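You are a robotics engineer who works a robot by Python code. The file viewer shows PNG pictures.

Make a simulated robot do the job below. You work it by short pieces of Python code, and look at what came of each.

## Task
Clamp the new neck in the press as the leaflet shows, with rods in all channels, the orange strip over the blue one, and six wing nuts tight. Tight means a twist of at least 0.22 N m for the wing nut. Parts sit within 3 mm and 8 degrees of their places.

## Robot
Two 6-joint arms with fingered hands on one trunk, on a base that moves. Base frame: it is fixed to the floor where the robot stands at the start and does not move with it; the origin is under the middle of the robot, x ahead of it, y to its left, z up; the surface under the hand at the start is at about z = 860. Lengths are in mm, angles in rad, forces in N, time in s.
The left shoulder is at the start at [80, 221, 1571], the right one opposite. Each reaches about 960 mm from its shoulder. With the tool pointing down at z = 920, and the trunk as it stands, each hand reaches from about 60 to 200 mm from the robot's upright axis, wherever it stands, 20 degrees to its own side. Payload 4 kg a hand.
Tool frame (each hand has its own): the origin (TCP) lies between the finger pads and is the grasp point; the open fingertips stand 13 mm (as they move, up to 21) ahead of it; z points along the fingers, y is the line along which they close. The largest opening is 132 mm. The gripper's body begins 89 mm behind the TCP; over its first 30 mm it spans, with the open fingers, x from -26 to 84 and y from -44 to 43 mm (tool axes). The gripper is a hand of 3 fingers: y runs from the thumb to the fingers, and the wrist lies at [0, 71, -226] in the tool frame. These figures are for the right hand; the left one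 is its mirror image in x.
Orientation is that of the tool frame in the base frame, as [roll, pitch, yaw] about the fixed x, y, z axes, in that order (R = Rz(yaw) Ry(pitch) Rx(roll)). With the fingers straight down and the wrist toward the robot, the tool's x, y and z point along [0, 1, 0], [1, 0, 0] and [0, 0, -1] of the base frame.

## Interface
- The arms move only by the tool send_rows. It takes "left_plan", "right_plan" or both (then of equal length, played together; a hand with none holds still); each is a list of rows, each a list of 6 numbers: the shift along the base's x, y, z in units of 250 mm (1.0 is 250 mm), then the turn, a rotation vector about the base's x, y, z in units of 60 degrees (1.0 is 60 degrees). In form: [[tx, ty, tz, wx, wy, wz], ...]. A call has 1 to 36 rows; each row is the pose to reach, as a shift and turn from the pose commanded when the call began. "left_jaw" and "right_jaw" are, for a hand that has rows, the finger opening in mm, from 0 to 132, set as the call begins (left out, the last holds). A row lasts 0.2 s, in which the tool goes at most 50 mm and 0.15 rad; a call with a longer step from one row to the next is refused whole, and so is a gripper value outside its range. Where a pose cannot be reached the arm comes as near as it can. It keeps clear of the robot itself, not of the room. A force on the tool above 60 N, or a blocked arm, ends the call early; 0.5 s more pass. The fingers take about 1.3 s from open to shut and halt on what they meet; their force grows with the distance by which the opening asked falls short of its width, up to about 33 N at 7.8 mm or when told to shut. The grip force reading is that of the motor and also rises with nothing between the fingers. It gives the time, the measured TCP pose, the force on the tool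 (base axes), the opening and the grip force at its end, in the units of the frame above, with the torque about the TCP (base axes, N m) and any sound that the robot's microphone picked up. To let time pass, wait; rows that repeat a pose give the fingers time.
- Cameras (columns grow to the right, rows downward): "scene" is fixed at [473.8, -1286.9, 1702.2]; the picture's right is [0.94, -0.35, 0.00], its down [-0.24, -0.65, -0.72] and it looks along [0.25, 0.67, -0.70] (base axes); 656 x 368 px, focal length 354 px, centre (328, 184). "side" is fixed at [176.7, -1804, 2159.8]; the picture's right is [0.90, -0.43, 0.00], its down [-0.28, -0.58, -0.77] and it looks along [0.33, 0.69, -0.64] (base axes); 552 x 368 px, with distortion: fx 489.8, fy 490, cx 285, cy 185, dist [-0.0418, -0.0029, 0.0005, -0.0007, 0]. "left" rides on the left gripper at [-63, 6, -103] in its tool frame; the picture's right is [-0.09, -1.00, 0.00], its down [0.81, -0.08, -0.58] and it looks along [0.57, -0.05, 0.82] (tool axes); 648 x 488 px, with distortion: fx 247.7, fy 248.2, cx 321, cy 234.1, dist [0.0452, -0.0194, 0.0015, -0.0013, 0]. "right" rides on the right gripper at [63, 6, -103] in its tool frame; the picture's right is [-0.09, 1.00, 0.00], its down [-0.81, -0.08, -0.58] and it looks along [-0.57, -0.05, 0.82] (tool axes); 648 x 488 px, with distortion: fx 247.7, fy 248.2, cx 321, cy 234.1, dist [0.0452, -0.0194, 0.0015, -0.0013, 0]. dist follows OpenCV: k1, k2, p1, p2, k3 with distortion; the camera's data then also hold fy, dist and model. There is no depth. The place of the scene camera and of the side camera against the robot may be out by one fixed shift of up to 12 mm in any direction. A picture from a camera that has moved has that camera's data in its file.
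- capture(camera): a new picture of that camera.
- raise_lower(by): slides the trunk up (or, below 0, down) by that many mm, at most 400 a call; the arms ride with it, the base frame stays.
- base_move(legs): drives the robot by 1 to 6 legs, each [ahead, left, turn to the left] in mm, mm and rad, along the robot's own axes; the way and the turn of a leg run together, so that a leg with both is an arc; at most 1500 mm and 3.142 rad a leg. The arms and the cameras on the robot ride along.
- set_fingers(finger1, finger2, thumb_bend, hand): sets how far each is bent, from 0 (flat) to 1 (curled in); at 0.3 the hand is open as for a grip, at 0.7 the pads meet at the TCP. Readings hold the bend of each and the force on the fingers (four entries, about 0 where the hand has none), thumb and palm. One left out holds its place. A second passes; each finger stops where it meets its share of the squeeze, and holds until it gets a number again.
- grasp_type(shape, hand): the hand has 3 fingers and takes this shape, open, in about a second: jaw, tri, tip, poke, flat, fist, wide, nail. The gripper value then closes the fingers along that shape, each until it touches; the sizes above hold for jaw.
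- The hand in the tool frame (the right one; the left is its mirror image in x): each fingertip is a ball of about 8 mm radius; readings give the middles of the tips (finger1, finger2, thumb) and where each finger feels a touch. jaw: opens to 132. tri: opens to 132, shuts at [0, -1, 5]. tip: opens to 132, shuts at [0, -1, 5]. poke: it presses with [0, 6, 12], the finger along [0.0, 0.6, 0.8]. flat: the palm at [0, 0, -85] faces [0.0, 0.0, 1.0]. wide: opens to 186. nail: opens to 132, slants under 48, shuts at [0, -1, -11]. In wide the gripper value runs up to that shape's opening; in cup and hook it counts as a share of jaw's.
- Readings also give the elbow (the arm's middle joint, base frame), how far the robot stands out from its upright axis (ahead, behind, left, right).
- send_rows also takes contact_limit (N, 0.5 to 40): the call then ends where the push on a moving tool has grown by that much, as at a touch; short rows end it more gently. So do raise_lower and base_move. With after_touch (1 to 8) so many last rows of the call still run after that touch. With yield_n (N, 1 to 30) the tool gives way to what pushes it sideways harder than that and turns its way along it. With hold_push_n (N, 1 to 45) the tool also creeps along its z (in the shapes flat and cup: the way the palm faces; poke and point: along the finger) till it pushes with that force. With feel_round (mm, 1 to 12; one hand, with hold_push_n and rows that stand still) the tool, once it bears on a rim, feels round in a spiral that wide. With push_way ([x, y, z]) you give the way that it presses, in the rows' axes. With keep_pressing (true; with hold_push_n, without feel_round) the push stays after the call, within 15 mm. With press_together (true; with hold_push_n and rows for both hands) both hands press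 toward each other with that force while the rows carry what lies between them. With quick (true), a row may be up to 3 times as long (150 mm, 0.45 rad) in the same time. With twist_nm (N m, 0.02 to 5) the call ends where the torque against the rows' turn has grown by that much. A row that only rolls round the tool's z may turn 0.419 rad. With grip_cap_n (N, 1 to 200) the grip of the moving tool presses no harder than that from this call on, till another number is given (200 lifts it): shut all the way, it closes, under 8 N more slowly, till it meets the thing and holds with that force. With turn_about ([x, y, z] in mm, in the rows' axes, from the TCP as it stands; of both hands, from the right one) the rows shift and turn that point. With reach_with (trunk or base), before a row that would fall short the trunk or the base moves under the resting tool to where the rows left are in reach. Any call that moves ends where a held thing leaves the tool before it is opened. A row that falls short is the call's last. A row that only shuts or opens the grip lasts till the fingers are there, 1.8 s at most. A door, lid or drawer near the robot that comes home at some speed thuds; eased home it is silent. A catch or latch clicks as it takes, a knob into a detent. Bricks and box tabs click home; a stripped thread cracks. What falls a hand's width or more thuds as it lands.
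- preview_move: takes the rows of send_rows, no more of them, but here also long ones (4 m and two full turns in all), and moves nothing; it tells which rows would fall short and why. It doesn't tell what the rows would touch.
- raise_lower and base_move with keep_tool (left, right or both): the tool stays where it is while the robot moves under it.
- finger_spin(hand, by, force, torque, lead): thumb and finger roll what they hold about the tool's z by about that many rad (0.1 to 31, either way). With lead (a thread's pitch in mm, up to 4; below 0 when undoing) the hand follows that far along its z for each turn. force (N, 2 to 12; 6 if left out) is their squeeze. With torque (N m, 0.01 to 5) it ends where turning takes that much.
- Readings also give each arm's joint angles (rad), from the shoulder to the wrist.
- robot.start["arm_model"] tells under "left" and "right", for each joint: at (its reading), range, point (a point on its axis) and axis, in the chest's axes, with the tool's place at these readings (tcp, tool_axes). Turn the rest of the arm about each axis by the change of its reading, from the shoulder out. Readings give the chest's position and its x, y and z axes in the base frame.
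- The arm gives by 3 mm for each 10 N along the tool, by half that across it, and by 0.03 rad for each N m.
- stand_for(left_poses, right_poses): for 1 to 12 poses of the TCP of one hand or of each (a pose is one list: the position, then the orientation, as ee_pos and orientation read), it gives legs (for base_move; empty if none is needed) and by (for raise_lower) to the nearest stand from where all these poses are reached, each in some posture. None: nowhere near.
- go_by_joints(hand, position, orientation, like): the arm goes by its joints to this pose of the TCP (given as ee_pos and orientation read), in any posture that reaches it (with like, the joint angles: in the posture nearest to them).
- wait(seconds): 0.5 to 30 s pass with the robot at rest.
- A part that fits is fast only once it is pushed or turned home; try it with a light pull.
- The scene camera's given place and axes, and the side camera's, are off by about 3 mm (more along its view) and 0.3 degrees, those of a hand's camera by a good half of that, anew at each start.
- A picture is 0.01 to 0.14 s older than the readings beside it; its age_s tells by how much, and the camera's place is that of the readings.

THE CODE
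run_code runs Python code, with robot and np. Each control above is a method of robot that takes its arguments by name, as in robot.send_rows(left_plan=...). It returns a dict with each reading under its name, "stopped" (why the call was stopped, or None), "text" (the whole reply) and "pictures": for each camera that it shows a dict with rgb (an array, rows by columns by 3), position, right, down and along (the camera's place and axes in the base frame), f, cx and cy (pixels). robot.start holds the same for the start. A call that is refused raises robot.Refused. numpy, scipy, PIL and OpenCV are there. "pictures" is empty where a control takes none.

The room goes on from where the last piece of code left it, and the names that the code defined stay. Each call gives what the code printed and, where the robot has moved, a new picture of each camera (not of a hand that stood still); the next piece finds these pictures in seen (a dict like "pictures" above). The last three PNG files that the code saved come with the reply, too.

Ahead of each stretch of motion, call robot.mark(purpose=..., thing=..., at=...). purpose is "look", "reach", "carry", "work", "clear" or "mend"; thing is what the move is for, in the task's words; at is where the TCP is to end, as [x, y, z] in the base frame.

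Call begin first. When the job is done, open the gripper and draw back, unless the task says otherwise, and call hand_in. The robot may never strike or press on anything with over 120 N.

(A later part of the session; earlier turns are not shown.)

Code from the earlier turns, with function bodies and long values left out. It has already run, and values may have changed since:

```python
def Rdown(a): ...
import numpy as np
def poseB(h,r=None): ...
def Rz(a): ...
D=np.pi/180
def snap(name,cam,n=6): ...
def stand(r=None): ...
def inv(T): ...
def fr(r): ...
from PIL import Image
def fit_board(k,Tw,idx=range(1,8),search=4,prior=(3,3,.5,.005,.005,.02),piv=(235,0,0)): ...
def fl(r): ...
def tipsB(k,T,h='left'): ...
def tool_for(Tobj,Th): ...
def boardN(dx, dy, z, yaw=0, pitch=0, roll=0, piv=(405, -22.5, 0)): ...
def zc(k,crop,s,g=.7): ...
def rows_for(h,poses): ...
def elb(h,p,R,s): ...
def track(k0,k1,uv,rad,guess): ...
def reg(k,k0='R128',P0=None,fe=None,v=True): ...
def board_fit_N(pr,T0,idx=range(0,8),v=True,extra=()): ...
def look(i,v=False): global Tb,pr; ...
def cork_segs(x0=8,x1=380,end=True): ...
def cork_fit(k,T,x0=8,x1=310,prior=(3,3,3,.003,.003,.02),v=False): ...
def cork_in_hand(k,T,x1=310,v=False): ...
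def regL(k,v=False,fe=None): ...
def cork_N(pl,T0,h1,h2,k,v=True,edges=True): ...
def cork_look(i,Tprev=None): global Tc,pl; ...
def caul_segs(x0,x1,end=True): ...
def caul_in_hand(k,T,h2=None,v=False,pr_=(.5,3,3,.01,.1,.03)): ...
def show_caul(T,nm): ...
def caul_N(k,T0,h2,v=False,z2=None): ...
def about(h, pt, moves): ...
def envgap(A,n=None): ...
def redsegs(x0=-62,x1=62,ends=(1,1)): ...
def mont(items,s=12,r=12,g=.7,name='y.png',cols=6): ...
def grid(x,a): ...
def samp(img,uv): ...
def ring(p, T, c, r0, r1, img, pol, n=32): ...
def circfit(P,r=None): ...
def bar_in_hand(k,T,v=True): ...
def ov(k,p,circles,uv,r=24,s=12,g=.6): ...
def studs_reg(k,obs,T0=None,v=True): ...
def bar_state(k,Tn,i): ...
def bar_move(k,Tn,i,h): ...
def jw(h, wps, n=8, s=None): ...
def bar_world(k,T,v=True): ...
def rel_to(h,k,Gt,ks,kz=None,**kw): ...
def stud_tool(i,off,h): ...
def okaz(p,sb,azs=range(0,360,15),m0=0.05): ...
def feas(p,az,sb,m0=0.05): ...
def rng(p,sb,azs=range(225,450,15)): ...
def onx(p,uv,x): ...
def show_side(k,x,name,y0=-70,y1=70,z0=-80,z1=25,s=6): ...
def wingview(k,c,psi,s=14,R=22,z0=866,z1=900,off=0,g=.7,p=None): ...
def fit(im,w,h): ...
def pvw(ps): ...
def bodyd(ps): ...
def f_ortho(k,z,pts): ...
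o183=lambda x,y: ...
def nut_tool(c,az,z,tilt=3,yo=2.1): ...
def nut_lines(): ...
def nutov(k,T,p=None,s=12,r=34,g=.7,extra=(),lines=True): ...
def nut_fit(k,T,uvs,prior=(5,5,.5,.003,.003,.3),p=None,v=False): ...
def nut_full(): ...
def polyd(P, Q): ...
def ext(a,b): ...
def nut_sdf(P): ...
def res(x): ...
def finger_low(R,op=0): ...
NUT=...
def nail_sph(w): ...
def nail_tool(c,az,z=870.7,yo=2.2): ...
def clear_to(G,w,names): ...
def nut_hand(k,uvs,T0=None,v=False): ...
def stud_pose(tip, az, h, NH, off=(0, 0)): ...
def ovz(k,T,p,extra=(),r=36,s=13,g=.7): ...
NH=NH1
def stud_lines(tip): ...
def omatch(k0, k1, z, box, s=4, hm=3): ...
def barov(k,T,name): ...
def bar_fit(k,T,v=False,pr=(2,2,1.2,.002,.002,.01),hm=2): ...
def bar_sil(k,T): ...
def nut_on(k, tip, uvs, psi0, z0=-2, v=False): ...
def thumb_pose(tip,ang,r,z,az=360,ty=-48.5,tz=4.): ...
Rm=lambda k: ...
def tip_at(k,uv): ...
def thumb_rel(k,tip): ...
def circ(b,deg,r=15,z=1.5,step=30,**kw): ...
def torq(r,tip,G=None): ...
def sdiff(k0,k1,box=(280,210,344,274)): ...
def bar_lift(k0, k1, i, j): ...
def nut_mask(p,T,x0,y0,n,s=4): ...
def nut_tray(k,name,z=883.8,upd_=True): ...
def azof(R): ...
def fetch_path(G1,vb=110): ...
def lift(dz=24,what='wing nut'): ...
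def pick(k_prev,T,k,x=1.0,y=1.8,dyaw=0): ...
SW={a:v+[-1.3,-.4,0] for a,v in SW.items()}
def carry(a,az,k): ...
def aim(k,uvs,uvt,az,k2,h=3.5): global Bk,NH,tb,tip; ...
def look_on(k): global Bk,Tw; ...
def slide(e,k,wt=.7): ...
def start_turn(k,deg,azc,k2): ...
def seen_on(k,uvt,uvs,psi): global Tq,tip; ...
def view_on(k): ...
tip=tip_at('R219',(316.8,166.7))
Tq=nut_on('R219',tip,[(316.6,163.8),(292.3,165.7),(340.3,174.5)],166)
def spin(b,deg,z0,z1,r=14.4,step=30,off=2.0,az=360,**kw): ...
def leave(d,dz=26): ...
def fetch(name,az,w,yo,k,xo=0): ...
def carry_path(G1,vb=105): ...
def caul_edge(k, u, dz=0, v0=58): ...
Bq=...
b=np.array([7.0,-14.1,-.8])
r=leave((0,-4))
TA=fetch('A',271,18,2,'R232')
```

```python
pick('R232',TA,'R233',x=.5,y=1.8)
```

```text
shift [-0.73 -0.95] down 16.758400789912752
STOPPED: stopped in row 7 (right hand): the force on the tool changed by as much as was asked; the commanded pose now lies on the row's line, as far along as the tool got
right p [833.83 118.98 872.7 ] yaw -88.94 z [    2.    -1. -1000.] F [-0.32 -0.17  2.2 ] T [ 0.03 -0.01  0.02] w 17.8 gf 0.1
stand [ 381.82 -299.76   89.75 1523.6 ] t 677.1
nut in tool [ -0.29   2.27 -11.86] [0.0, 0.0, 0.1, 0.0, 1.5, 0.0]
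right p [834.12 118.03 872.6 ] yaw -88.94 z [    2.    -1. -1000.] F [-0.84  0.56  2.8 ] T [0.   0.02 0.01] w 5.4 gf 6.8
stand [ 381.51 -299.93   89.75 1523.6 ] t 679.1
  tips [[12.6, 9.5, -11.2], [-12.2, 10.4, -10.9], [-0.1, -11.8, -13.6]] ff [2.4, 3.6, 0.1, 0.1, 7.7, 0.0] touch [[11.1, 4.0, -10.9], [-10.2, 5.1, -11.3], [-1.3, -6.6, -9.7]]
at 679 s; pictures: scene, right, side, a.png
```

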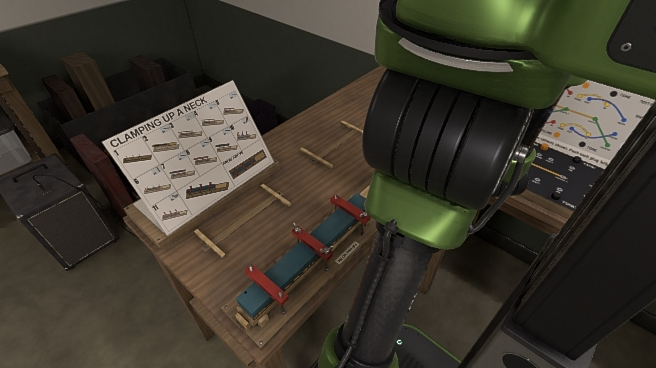

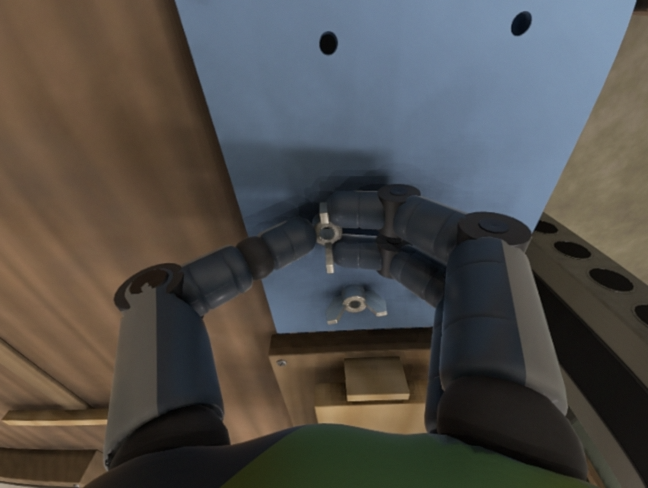

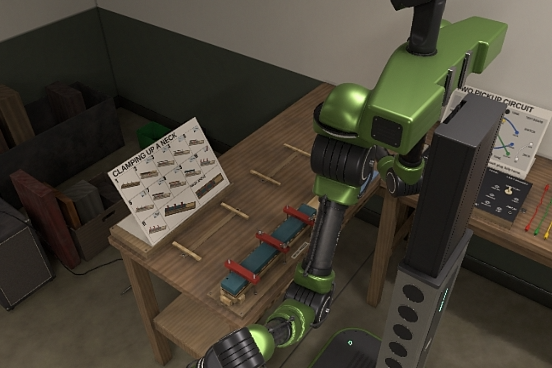

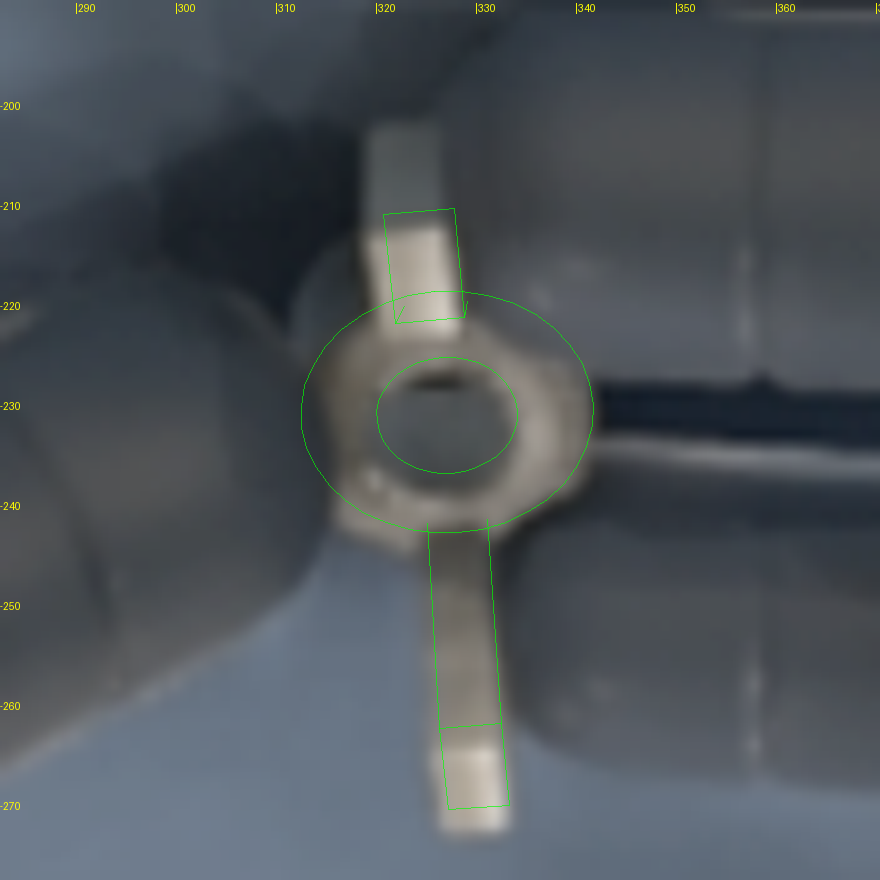

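```python
carry((2,1),380,'R234')
```

```text
17 323 every row is in reach
right p [448.16 134.68 983.3 ] yaw 19.87 z [    3.    -2. -1000.] F [ 0.84 -0.56  0.2 ] T [ 0.01 -0.02  0.01] w 4.6 gf 6.2
stand [ 380.96 -298.62   89.75 1524.5 ] t 683.1
None [2.0, 2.8, 0.1, 0.1, 4.7, 0.0] [[12.6, 9.5, -11.2], [-12.2, 10.4, -10.9], [1.0, -12.0, -11.6]]
at 683 s; pictures: scene, right, side, a.png
```

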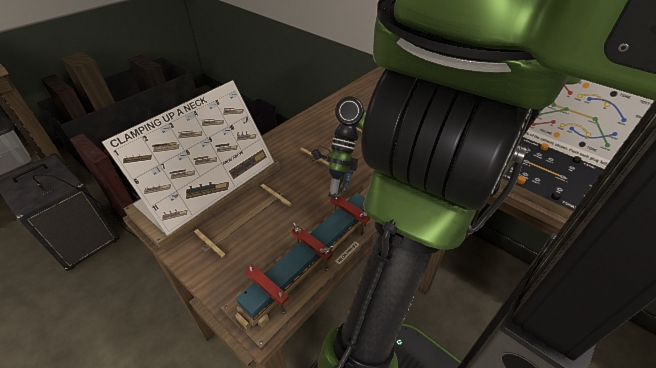

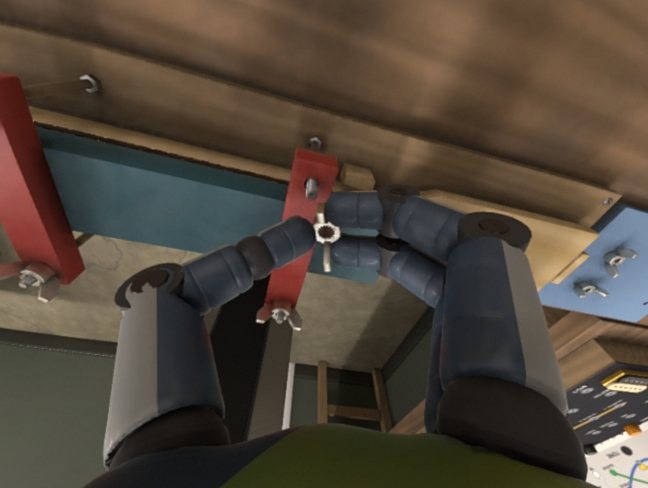

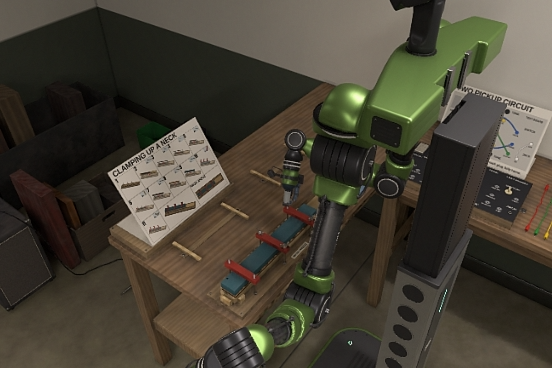

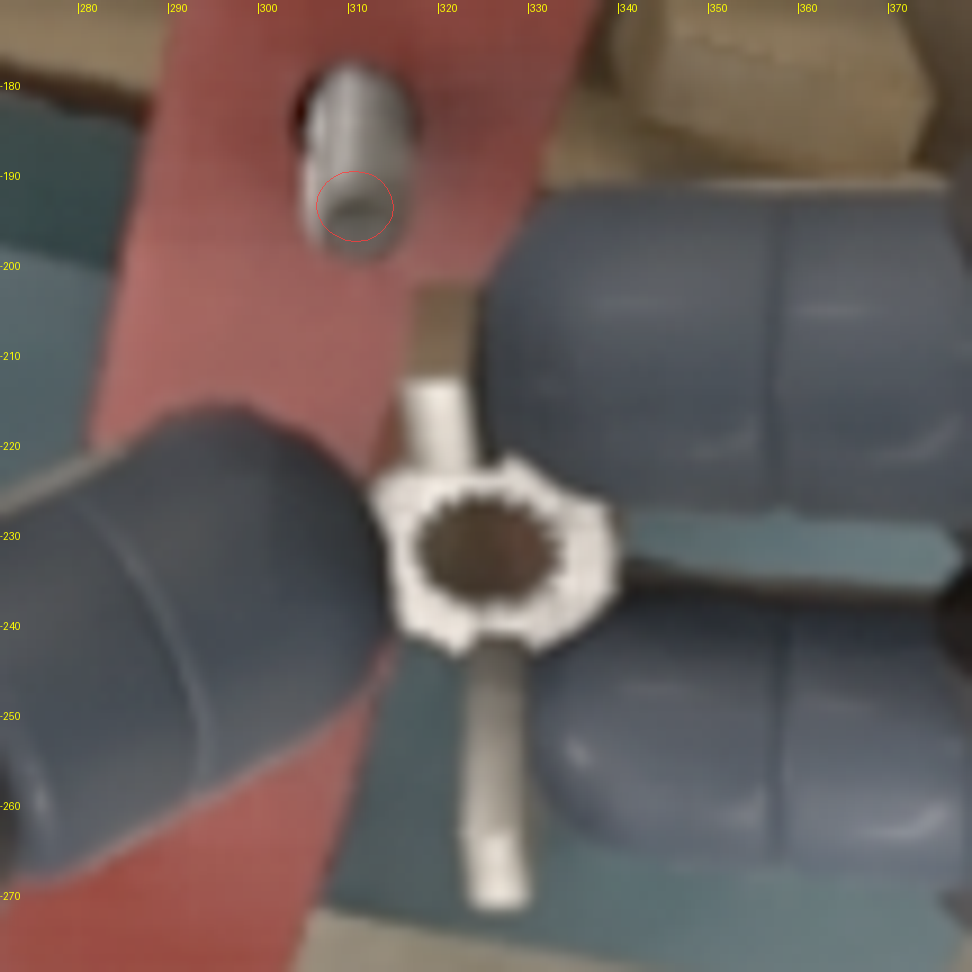

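```python
e=aim('R234',[(325.4,231.5),(320.1,217.7),(326.5,267.2)],(311.0,195.7),380,'R235')
```

```text
R234 nut in tool [  0.81   1.82 -11.53] axis [0.01 0.11 0.99] ypr [-0.75  0.45 -6.04]
R234 [440.79  88.18 957.49] [89.47 -0.03  0.  ]
tip [441.7  141.03 974.4 ] in bar [52.42 -0.5  15.97]
move [-9.96  5.97 -5.8 ] [-2.44  5.76  0.08]
right p [437.52 141.5  977.4 ] yaw 19.83 z [ -97.  -42. -994.] F [-0.56  0.86 -0.5 ] T [-0.02  0.   -0.01] w 4.6 gf 6.3
stand [ 381.   -298.75   89.75 1524.5 ] t 684.3
R235 [441.27  89.99 957.23] [89.73 -0.02  0.  ]
base - tip by pose [-0.31  2.51  4.04] by bar [-0.64  1.14  5.21] [2.2, 2.8, 0.0, 0.0, 4.7, 0.0]
at 684 s; pictures: scene, right, side, a.png
```

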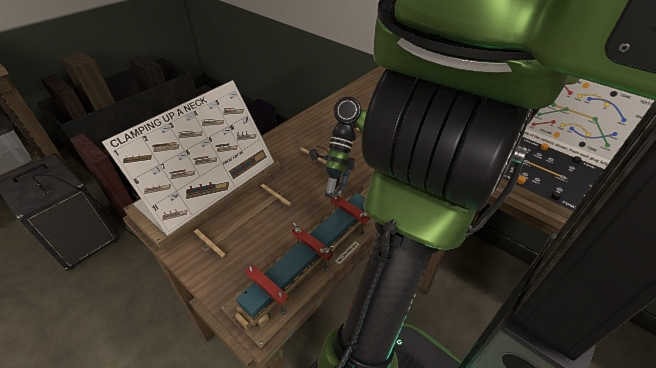

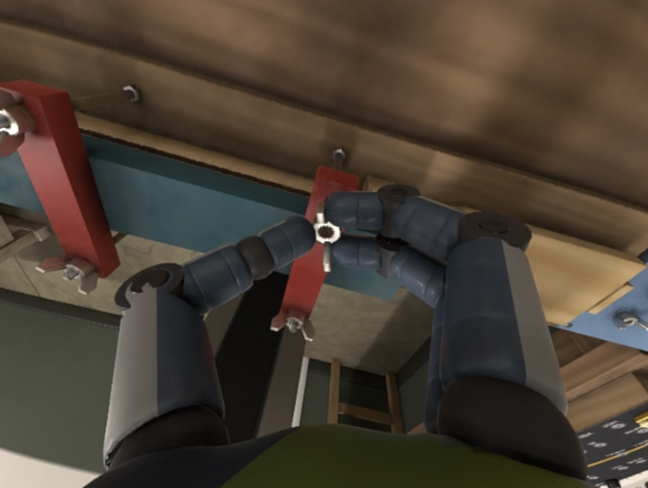

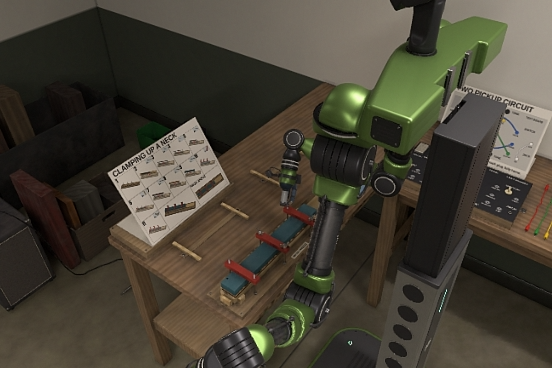

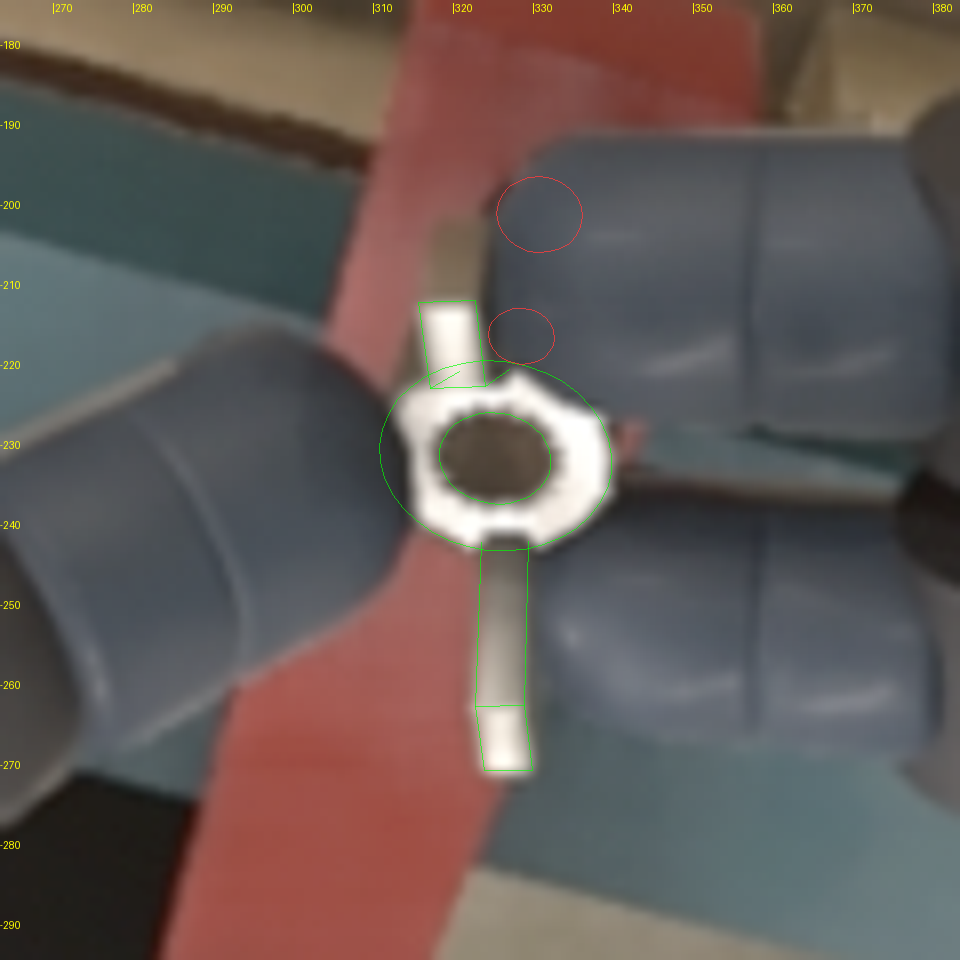

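```python
m=np.array([-.5,.8,4.2])
e=slide((m,m),'R236')
```

```text
STOPPED: stopped in row 10 (right hand): the force on the tool changed by as much as was asked; the commanded pose now lies on the row's line, as far along as the tool got
right p [437.3  140.03 962.9 ] yaw 19.87 z [ -96.  -44. -994.] F [ 0.93 -0.38  0.6 ] T [-0.02  0.01 -0.01] w 4.3 gf 6.4
stand [ 381.27 -298.67   89.75 1524.5 ] t 686.8
R236 [441.07  88.52 959.76] [89.41  0.01  0.  ]
base - tip by pose [-0.34  0.64 -9.64] by bar [ -0.75   0.74 -10.97] [2.8, 3.3, 0.0, 0.1, 4.8, 0.1]
at 687 s; pictures: scene, right, side, a.png
```

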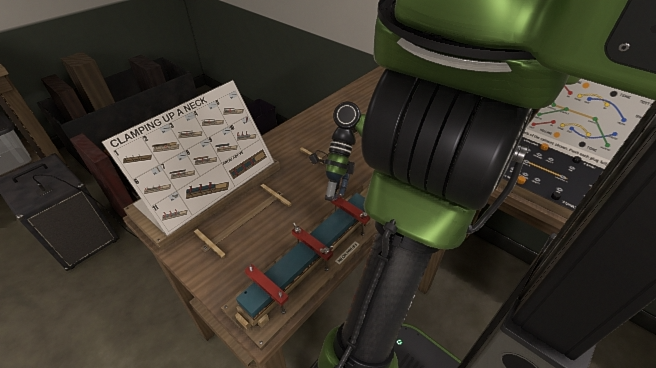

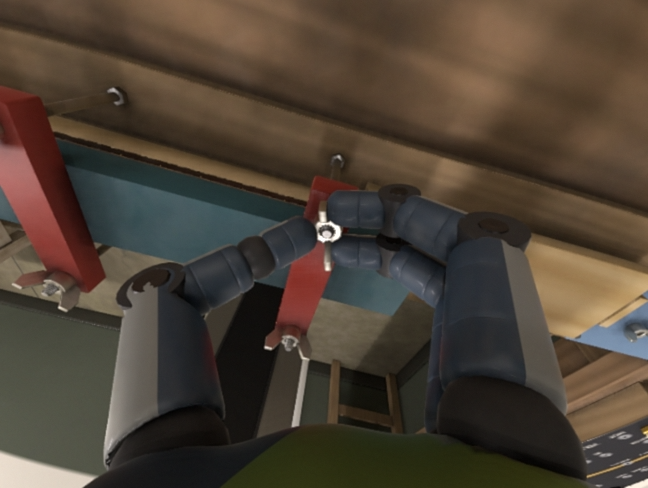

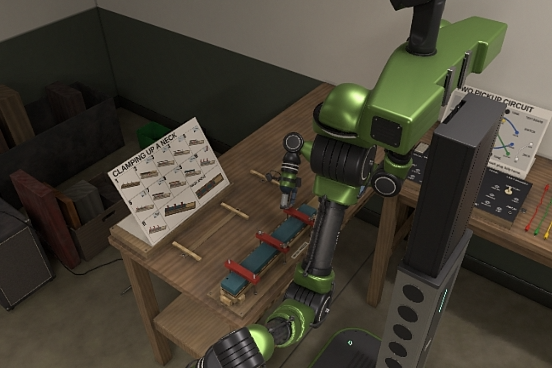

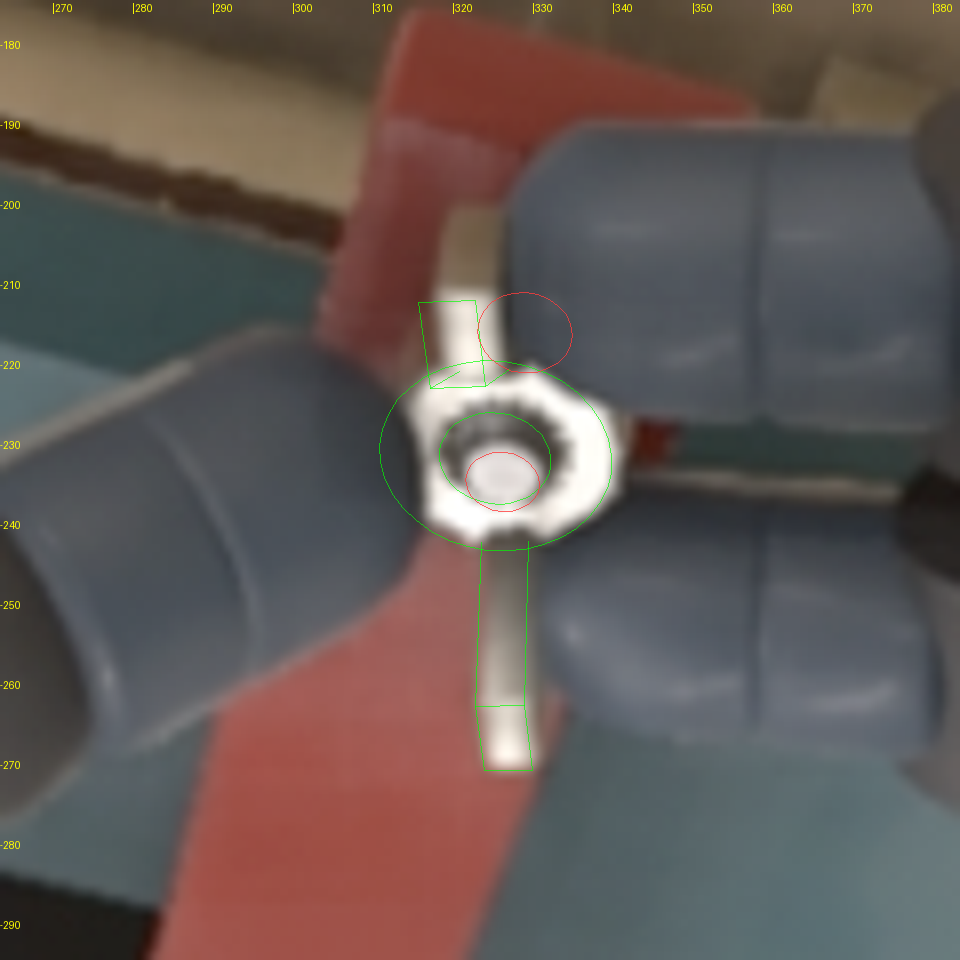

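```python
NH=nut_hand('R236',[(326.6,230.4),(322.3,215.8),(326.8,266.4)],T0=NH)
start_turn('R236',68,345,'R237')
snap('S237','scene',12)
```

```text
R236 nut in tool [  1.63   2.43 -11.91] axis [-0.    0.11  0.99] ypr [ 0.88 -0.11 -6.24]
right p [438.5  144.83 962.3 ] yaw -47.87 z [ -78.   83. -993.] F [6.13 0.01 0.5 ] T [0.   0.07 0.05] w 4.9 gf 6.4
stand [ 382.56 -299.02   89.75 1523.4 ] t 689.1
right p [474.91 141.26 979.6 ] yaw -15.25 z [    7.    -5. -1000.] F [ 0.4 -0.1 -0.9] T [-0.05 -0.01  0.02] w 79.1 gf 0.3
stand [ 381.7  -299.35   89.75 1524.5 ] t 690.8
None [[11.2, 47.7, 5.0], [-11.7, 47.2, 5.1], [-0.2, -48.8, 4.2]] [0.0, 0.1, 0.0, 0.0, 0.1, 0.0]
at 691 s; pictures: scene, right, side, a.png
```

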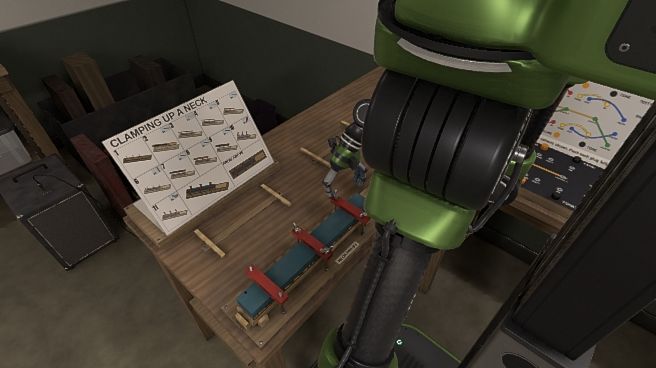

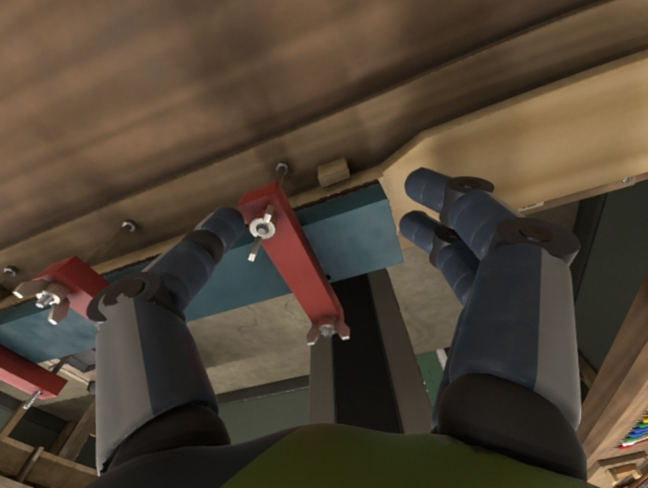

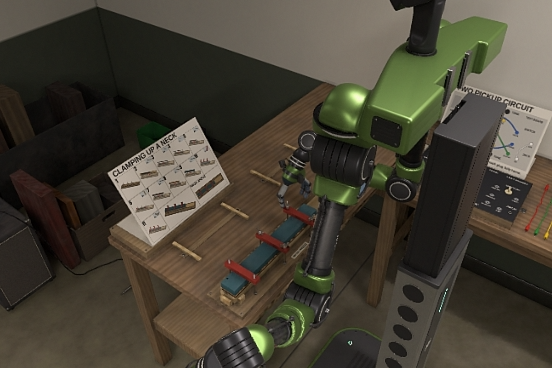

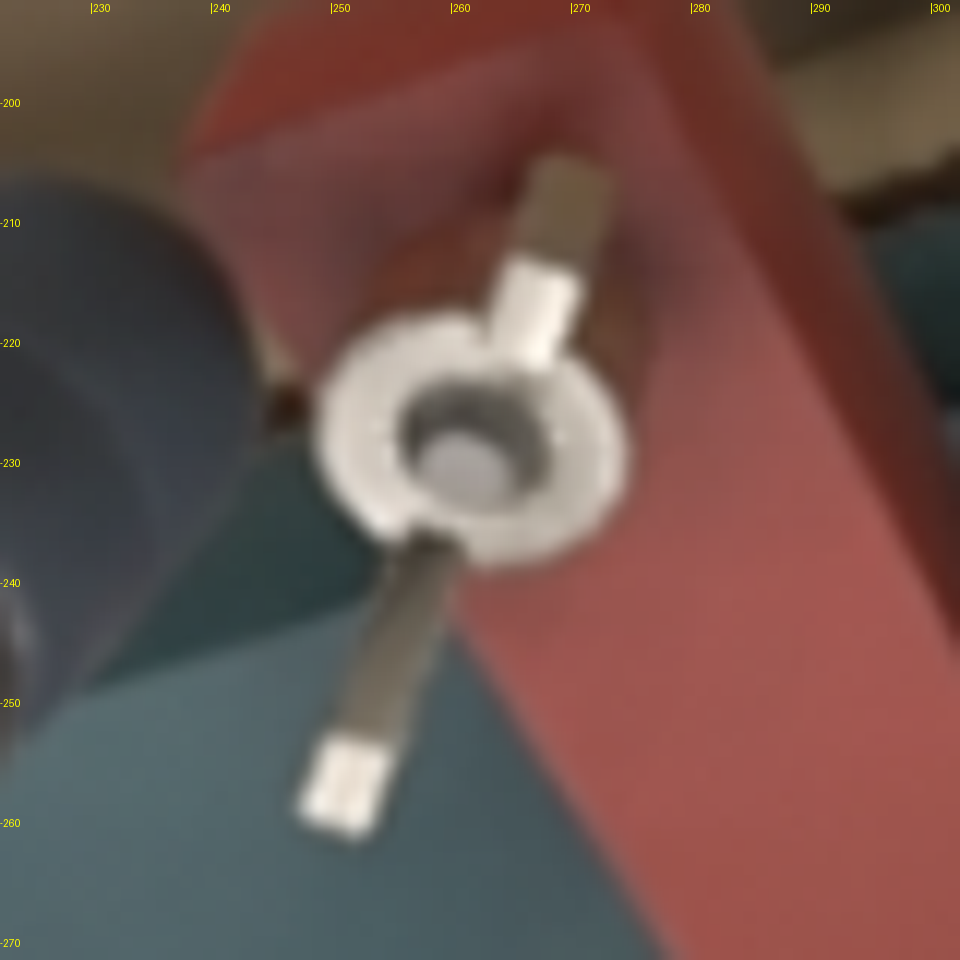

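```python
b=seen_on('R237',(261.0,230.7),[(261.9,228.0),(267,217.3),(251.2,257)],43)
def bnext(b,deg,z,az,r=14.4,off=2.):
    ey=np.array([np.cos(az*D),np.sin(az*D),0]); c=b-off*ey; a=np.arctan2(c[1],c[0])-deg*D; return np.array([r*np.cos(a),r*np.sin(a),z])+off*ey
r=spin(b,1080,2.4,-.7,az=345,contact_limit=22)
if not r['stopped']:
    b2=bnext(b,1080,-.7,345); r=spin(b2,600,-.7,-1.8,az=345,contact_limit=18)
view_on('R238')
```

```text
tip [441.15 142.53 975.3 ]
R237 boss top - tip -1.99  gap over bar 4.01  psi 44.5  off [0.22 0.13] res [ 0.2  1.1 -0.9  1.5  0.4 -2.3  0.9  0.5]
thumb rel tip [-13.6  10.3   0.5] r 17.0 ang 143
right p [477.58 137.34 979.2 ] yaw -15.14 z [    7.    -7. -1000.] F [-1.52 -1.79 -1.3 ] T [-0.    0.01  0.09] w 82.0 gf 0.1
stand [ 381.29 -299.7    89.76 1524.5 ] t 702.4
  from 145 36 rows [0.0, 0.0, 0.0, 0.1, 2.4, 0.1] [0.2, -53.1, 4.2] [None, None, [5.2, -46.5, 4.5]] []
STOPPED: stopped in row 18 (right hand): the force on the tool changed by as much as was asked; the commanded pose now lies on the row's line, as far along as the tool got
right p [502.66 135.06 979.8 ] yaw -16.23 z [    7.     2. -1000.] F [ 0.21 -0.45  1.  ] T [ 0.05 -0.01 -0.04] w 75.2 gf 0.1
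stand [ 382.04 -299.99   89.71 1523.9 ] t 708.3
  from 145 20 rows [0.1, 0.0, 0.1, 0.0, 0.0, 0.0] [0.1, -36.6, 3.7] None []
at 708 s; pictures: scene, right, side, a.png
```

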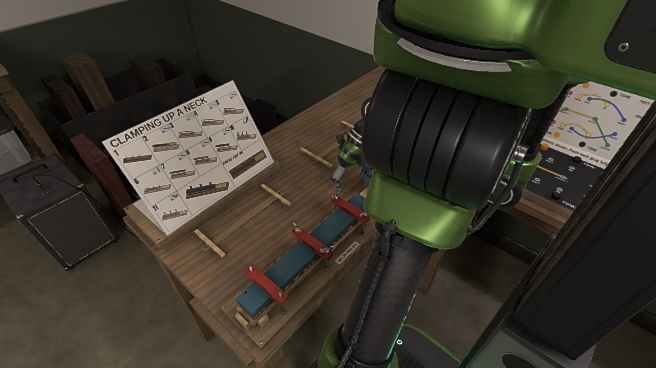

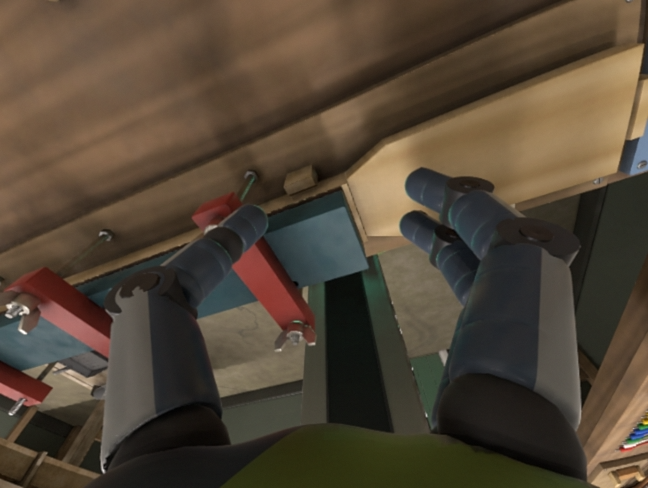

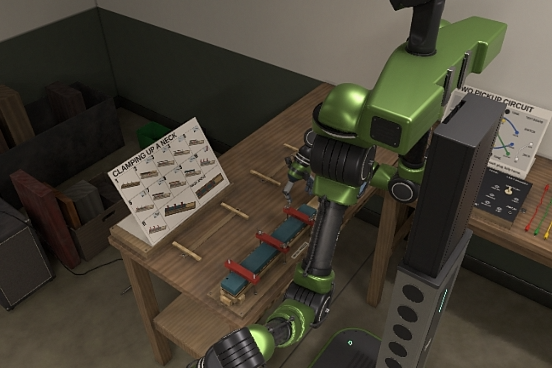

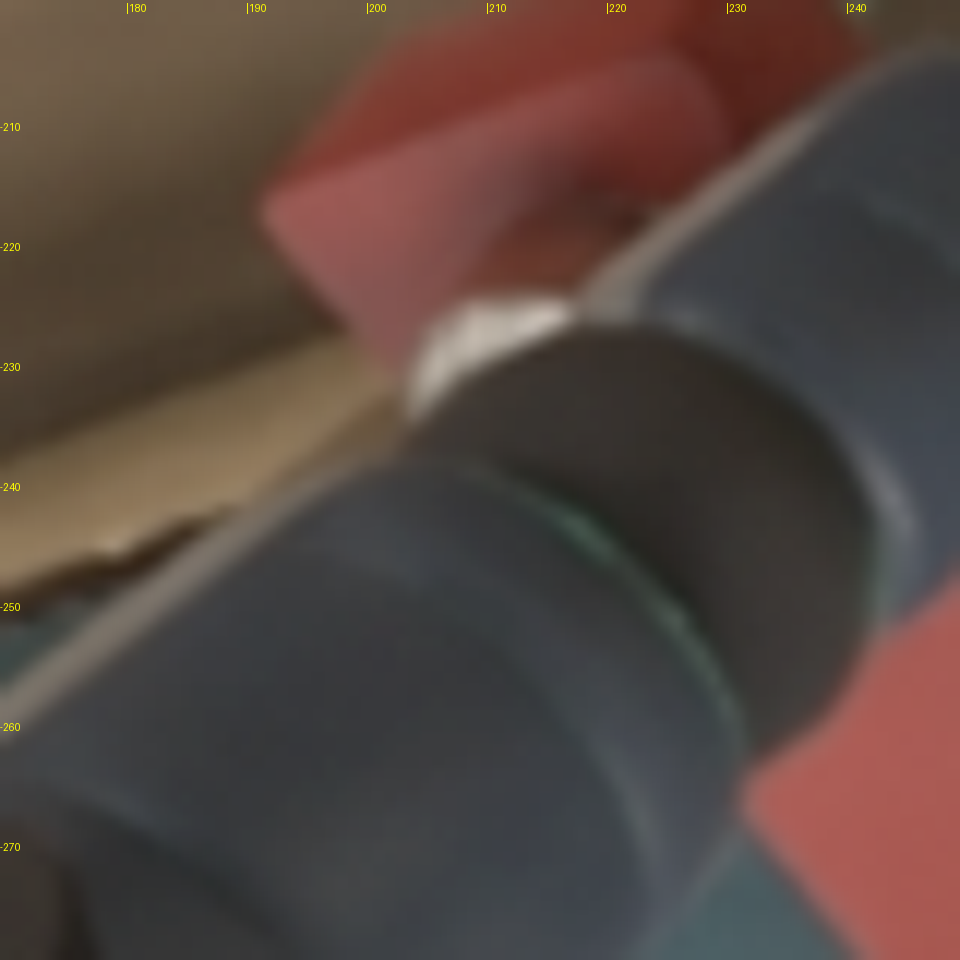

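```python
r=leave((2,4)); print(r['stopped'],r['right_fingertips'])
snap('R239','right'); Image.fromarray(nutov('R239',Tq,r=40,s=10,g=.8,lines=False)).save('b.png')
NUT['E']=(785.5,103.7,100.4); sb=stand()
for az in (340,345,350,355,360,365,370):
    o=[]
    for z in (872,890,935):
        e_,m,sl,q=elb('right',nail_tool(NUT['E'],az,z=z)[0],Rdown(az*D),sb); o.append((round(m,2),int(sl)))
    print(az,o,np.round(q,2),clear_to(nail_tool(NUT['E'],az,z=872,yo=-.5),22,'ED'))
```

```text
right p [ 503.57  140.58 1006.1 ] yaw -15.83 z [    7.     2. -1000.] F [0.99 0.15 0.1 ] T [ 0.   -0.01  0.  ] w 80.0 gf 0.2
stand [ 381.64 -299.89   89.75 1523.8 ] t 709.8
None [[11.2, 47.7, 5.0], [-11.7, 47.2, 5.1], [0.0, -49.7, 4.2]]
340 [(np.float64(0.26), 141), (np.float64(0.21), 154), (np.float64(0.11), 185)] [ 0.68  0.02  0.    1.68  0.69 -1.89  1.4 ] {'E': 1.8, 'D': 10.0}
345 [(np.float64(0.21), 137), (np.float64(0.17), 150), (np.float64(0.06), 181)] [ 0.68  0.04  0.    1.67  0.68 -1.94  1.33] {'E': 3.1, 'D': 13.1}
350 [(np.float64(0.16), 133), (np.float64(0.12), 146), (np.float64(0.01), 177)] [ 0.67  0.05  0.    1.65  0.66 -1.99  1.26] {'E': 4.2, 'D': 15.9}
355 [(np.float64(0.12), 130), (np.float64(0.08), 143), (np.float64(-0.03), 174)] [ 0.66  0.06  0.    1.63  0.64 -2.04  1.19] {'E': 4.2, 'D': 18.4}
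360 [(np.float64(0.08), 126), (np.float64(0.03), 139), (np.float64(-0.08), 170)] [ 0.66  0.08  0.    1.62  0.62 -2.08  1.12] {'E': 4.2, 'D': 20.7}
365 [(np.float64(0.04), 123), (np.float64(-0.01), 136), (np.float64(-0.12), 167)] [ 0.65  0.09  0.    1.6   0.59 -2.12  1.04] {'E': 4.2, 'D': 22.6}
370 [(np.float64(0.0), 120), (np.float64(-0.04), 133), (np.float64(-0.16), 163)] [ 0.64  0.1   0.    1.59  0.56 -2.16  0.96] {'E': 4.2, 'D': 24.4}
at 710 s; pictures: scene, right, side, b.png
```

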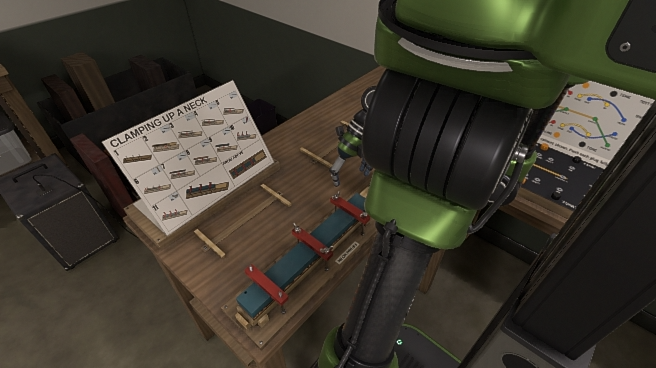

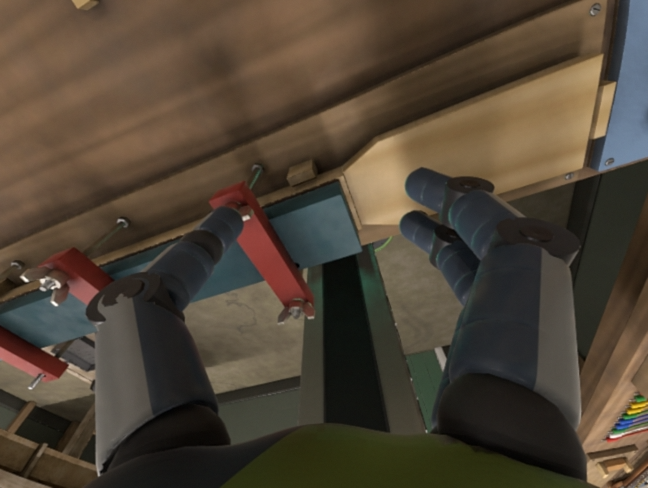

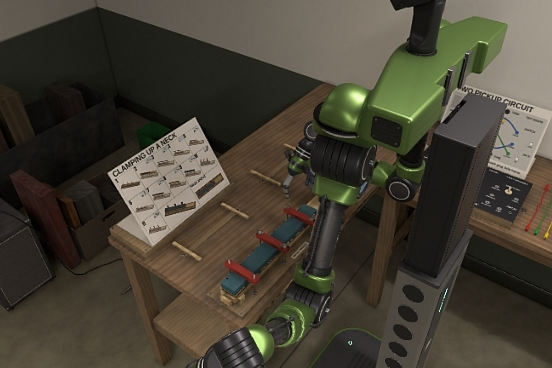

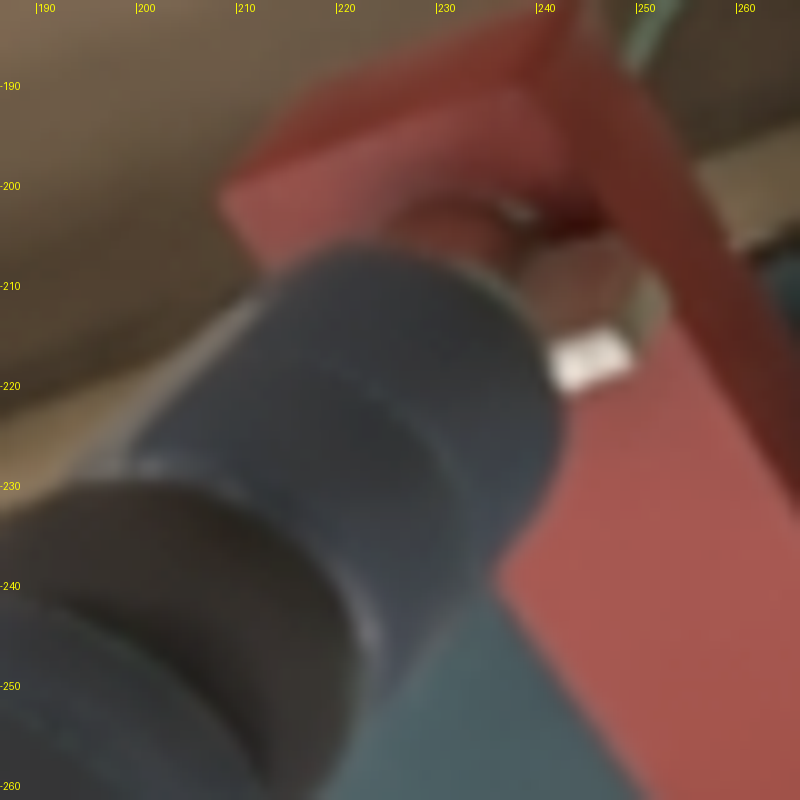

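```python
import inspect
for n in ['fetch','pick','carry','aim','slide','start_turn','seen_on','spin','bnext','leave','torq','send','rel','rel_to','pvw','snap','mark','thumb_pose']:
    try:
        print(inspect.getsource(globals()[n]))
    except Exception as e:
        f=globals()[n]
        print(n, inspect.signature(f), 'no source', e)
print(NUT); print(SW); print(poseB('right'))
```

```text
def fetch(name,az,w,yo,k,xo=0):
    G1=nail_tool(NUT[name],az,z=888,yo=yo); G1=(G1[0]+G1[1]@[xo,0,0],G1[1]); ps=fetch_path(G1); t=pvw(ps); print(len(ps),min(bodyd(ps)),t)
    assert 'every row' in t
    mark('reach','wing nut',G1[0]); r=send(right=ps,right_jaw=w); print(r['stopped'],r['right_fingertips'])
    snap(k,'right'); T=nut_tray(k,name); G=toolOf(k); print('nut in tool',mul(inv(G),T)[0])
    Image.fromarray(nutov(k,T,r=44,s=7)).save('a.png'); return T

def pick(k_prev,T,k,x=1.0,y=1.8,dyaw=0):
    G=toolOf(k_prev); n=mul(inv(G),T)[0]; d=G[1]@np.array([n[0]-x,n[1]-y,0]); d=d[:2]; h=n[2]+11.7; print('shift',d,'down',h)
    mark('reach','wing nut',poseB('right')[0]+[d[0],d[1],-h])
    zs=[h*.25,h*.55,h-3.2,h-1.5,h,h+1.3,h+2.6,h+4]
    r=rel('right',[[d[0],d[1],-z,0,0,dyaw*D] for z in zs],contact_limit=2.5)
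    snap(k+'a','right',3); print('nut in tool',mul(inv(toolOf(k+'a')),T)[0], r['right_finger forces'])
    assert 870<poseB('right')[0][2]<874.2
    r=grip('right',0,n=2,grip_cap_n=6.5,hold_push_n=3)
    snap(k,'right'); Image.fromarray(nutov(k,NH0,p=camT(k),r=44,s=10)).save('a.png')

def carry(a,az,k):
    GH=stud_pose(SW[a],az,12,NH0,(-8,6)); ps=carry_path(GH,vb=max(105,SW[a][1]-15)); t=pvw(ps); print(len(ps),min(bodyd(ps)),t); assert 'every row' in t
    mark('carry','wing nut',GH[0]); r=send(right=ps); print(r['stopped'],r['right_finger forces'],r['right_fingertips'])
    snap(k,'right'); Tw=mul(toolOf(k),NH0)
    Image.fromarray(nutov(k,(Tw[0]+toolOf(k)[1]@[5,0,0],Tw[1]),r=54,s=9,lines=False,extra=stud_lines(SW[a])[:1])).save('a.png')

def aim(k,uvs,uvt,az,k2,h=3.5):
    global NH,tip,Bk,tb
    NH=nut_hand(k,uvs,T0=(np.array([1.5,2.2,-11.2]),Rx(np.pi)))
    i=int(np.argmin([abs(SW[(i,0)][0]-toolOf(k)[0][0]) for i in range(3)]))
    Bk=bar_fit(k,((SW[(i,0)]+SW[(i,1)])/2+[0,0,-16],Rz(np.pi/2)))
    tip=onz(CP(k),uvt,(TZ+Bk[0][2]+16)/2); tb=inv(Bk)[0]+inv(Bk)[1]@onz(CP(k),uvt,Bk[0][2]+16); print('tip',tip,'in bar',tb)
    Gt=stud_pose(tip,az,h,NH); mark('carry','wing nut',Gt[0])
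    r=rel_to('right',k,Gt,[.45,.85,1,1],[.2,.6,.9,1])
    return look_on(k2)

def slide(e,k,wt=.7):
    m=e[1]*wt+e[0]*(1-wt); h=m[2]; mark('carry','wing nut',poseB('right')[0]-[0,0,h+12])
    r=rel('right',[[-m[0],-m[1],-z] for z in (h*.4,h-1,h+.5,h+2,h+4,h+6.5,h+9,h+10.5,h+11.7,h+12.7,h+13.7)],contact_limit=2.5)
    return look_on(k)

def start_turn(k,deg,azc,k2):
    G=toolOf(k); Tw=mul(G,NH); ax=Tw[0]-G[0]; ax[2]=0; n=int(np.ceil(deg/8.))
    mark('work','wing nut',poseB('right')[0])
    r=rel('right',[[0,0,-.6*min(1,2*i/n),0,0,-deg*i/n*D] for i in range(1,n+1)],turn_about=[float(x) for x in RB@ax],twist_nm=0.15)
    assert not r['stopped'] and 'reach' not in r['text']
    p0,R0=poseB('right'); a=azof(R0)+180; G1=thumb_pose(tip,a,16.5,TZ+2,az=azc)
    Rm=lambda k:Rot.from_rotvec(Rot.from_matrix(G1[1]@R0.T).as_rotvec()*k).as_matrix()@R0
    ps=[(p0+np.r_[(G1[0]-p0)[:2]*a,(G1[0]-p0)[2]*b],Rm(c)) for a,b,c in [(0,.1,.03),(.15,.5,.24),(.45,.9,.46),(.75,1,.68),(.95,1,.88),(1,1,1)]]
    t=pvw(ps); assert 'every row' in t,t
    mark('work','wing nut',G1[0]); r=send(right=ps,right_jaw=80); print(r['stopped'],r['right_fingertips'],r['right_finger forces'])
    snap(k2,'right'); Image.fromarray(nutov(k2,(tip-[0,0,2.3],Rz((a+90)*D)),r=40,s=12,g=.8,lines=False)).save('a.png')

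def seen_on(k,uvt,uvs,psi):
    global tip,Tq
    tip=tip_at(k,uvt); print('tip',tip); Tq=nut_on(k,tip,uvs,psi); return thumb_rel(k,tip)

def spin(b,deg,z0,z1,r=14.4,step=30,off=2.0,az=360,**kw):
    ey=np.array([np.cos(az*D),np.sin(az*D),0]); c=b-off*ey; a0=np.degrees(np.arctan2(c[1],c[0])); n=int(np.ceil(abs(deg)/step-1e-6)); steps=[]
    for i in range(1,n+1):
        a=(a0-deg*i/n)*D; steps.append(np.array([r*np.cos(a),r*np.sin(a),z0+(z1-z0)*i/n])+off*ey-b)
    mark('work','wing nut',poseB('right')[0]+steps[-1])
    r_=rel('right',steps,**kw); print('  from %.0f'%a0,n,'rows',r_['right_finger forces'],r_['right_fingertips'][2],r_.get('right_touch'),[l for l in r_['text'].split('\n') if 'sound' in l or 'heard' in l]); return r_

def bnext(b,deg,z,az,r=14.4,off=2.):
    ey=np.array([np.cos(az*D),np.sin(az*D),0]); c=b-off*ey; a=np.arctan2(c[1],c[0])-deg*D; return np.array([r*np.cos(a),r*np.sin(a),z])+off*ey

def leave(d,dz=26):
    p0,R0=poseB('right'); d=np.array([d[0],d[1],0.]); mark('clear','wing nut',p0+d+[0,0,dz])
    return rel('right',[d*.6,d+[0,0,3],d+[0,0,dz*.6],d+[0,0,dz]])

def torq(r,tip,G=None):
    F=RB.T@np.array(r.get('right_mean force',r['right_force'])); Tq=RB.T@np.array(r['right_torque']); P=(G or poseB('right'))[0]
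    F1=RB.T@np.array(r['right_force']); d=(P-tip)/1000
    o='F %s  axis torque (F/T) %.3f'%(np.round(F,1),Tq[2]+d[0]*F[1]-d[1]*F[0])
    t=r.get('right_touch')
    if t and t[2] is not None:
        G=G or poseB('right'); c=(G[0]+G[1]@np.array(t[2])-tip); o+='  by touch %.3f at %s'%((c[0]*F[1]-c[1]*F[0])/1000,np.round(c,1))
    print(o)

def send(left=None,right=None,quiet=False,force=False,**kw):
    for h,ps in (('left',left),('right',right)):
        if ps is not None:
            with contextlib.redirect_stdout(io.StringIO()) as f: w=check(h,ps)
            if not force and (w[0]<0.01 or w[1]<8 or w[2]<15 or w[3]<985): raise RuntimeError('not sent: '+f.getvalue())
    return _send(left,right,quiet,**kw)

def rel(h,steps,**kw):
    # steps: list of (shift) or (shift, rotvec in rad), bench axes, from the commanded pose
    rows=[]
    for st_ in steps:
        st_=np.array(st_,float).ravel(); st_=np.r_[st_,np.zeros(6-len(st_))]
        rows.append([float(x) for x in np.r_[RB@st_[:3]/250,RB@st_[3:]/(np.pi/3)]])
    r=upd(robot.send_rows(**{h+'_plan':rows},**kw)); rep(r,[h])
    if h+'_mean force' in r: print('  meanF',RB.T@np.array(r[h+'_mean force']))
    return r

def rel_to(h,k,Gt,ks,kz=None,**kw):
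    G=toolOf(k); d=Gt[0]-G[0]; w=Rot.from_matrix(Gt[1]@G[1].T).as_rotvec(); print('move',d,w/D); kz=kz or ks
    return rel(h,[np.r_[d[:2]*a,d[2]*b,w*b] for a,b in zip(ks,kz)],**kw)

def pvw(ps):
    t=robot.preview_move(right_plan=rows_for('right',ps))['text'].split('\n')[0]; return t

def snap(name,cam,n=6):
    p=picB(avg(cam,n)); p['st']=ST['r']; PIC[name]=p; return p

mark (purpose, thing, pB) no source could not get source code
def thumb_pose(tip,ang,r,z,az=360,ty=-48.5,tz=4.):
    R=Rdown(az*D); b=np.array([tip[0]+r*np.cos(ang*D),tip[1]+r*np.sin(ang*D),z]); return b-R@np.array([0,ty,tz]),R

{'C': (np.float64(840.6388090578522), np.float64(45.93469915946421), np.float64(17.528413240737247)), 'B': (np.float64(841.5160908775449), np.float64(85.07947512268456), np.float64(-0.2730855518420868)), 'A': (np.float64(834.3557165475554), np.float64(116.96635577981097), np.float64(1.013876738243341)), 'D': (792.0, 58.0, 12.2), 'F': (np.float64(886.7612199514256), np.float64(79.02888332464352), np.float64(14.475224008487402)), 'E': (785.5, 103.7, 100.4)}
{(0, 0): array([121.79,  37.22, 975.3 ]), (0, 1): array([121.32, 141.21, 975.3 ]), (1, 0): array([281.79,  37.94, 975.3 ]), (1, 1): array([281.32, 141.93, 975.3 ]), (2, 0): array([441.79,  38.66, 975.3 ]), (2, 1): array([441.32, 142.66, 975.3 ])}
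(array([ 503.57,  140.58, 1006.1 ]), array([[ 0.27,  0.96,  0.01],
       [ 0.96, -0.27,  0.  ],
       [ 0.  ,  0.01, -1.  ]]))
at 710 s; pictures: none, as the robot has not moved
```

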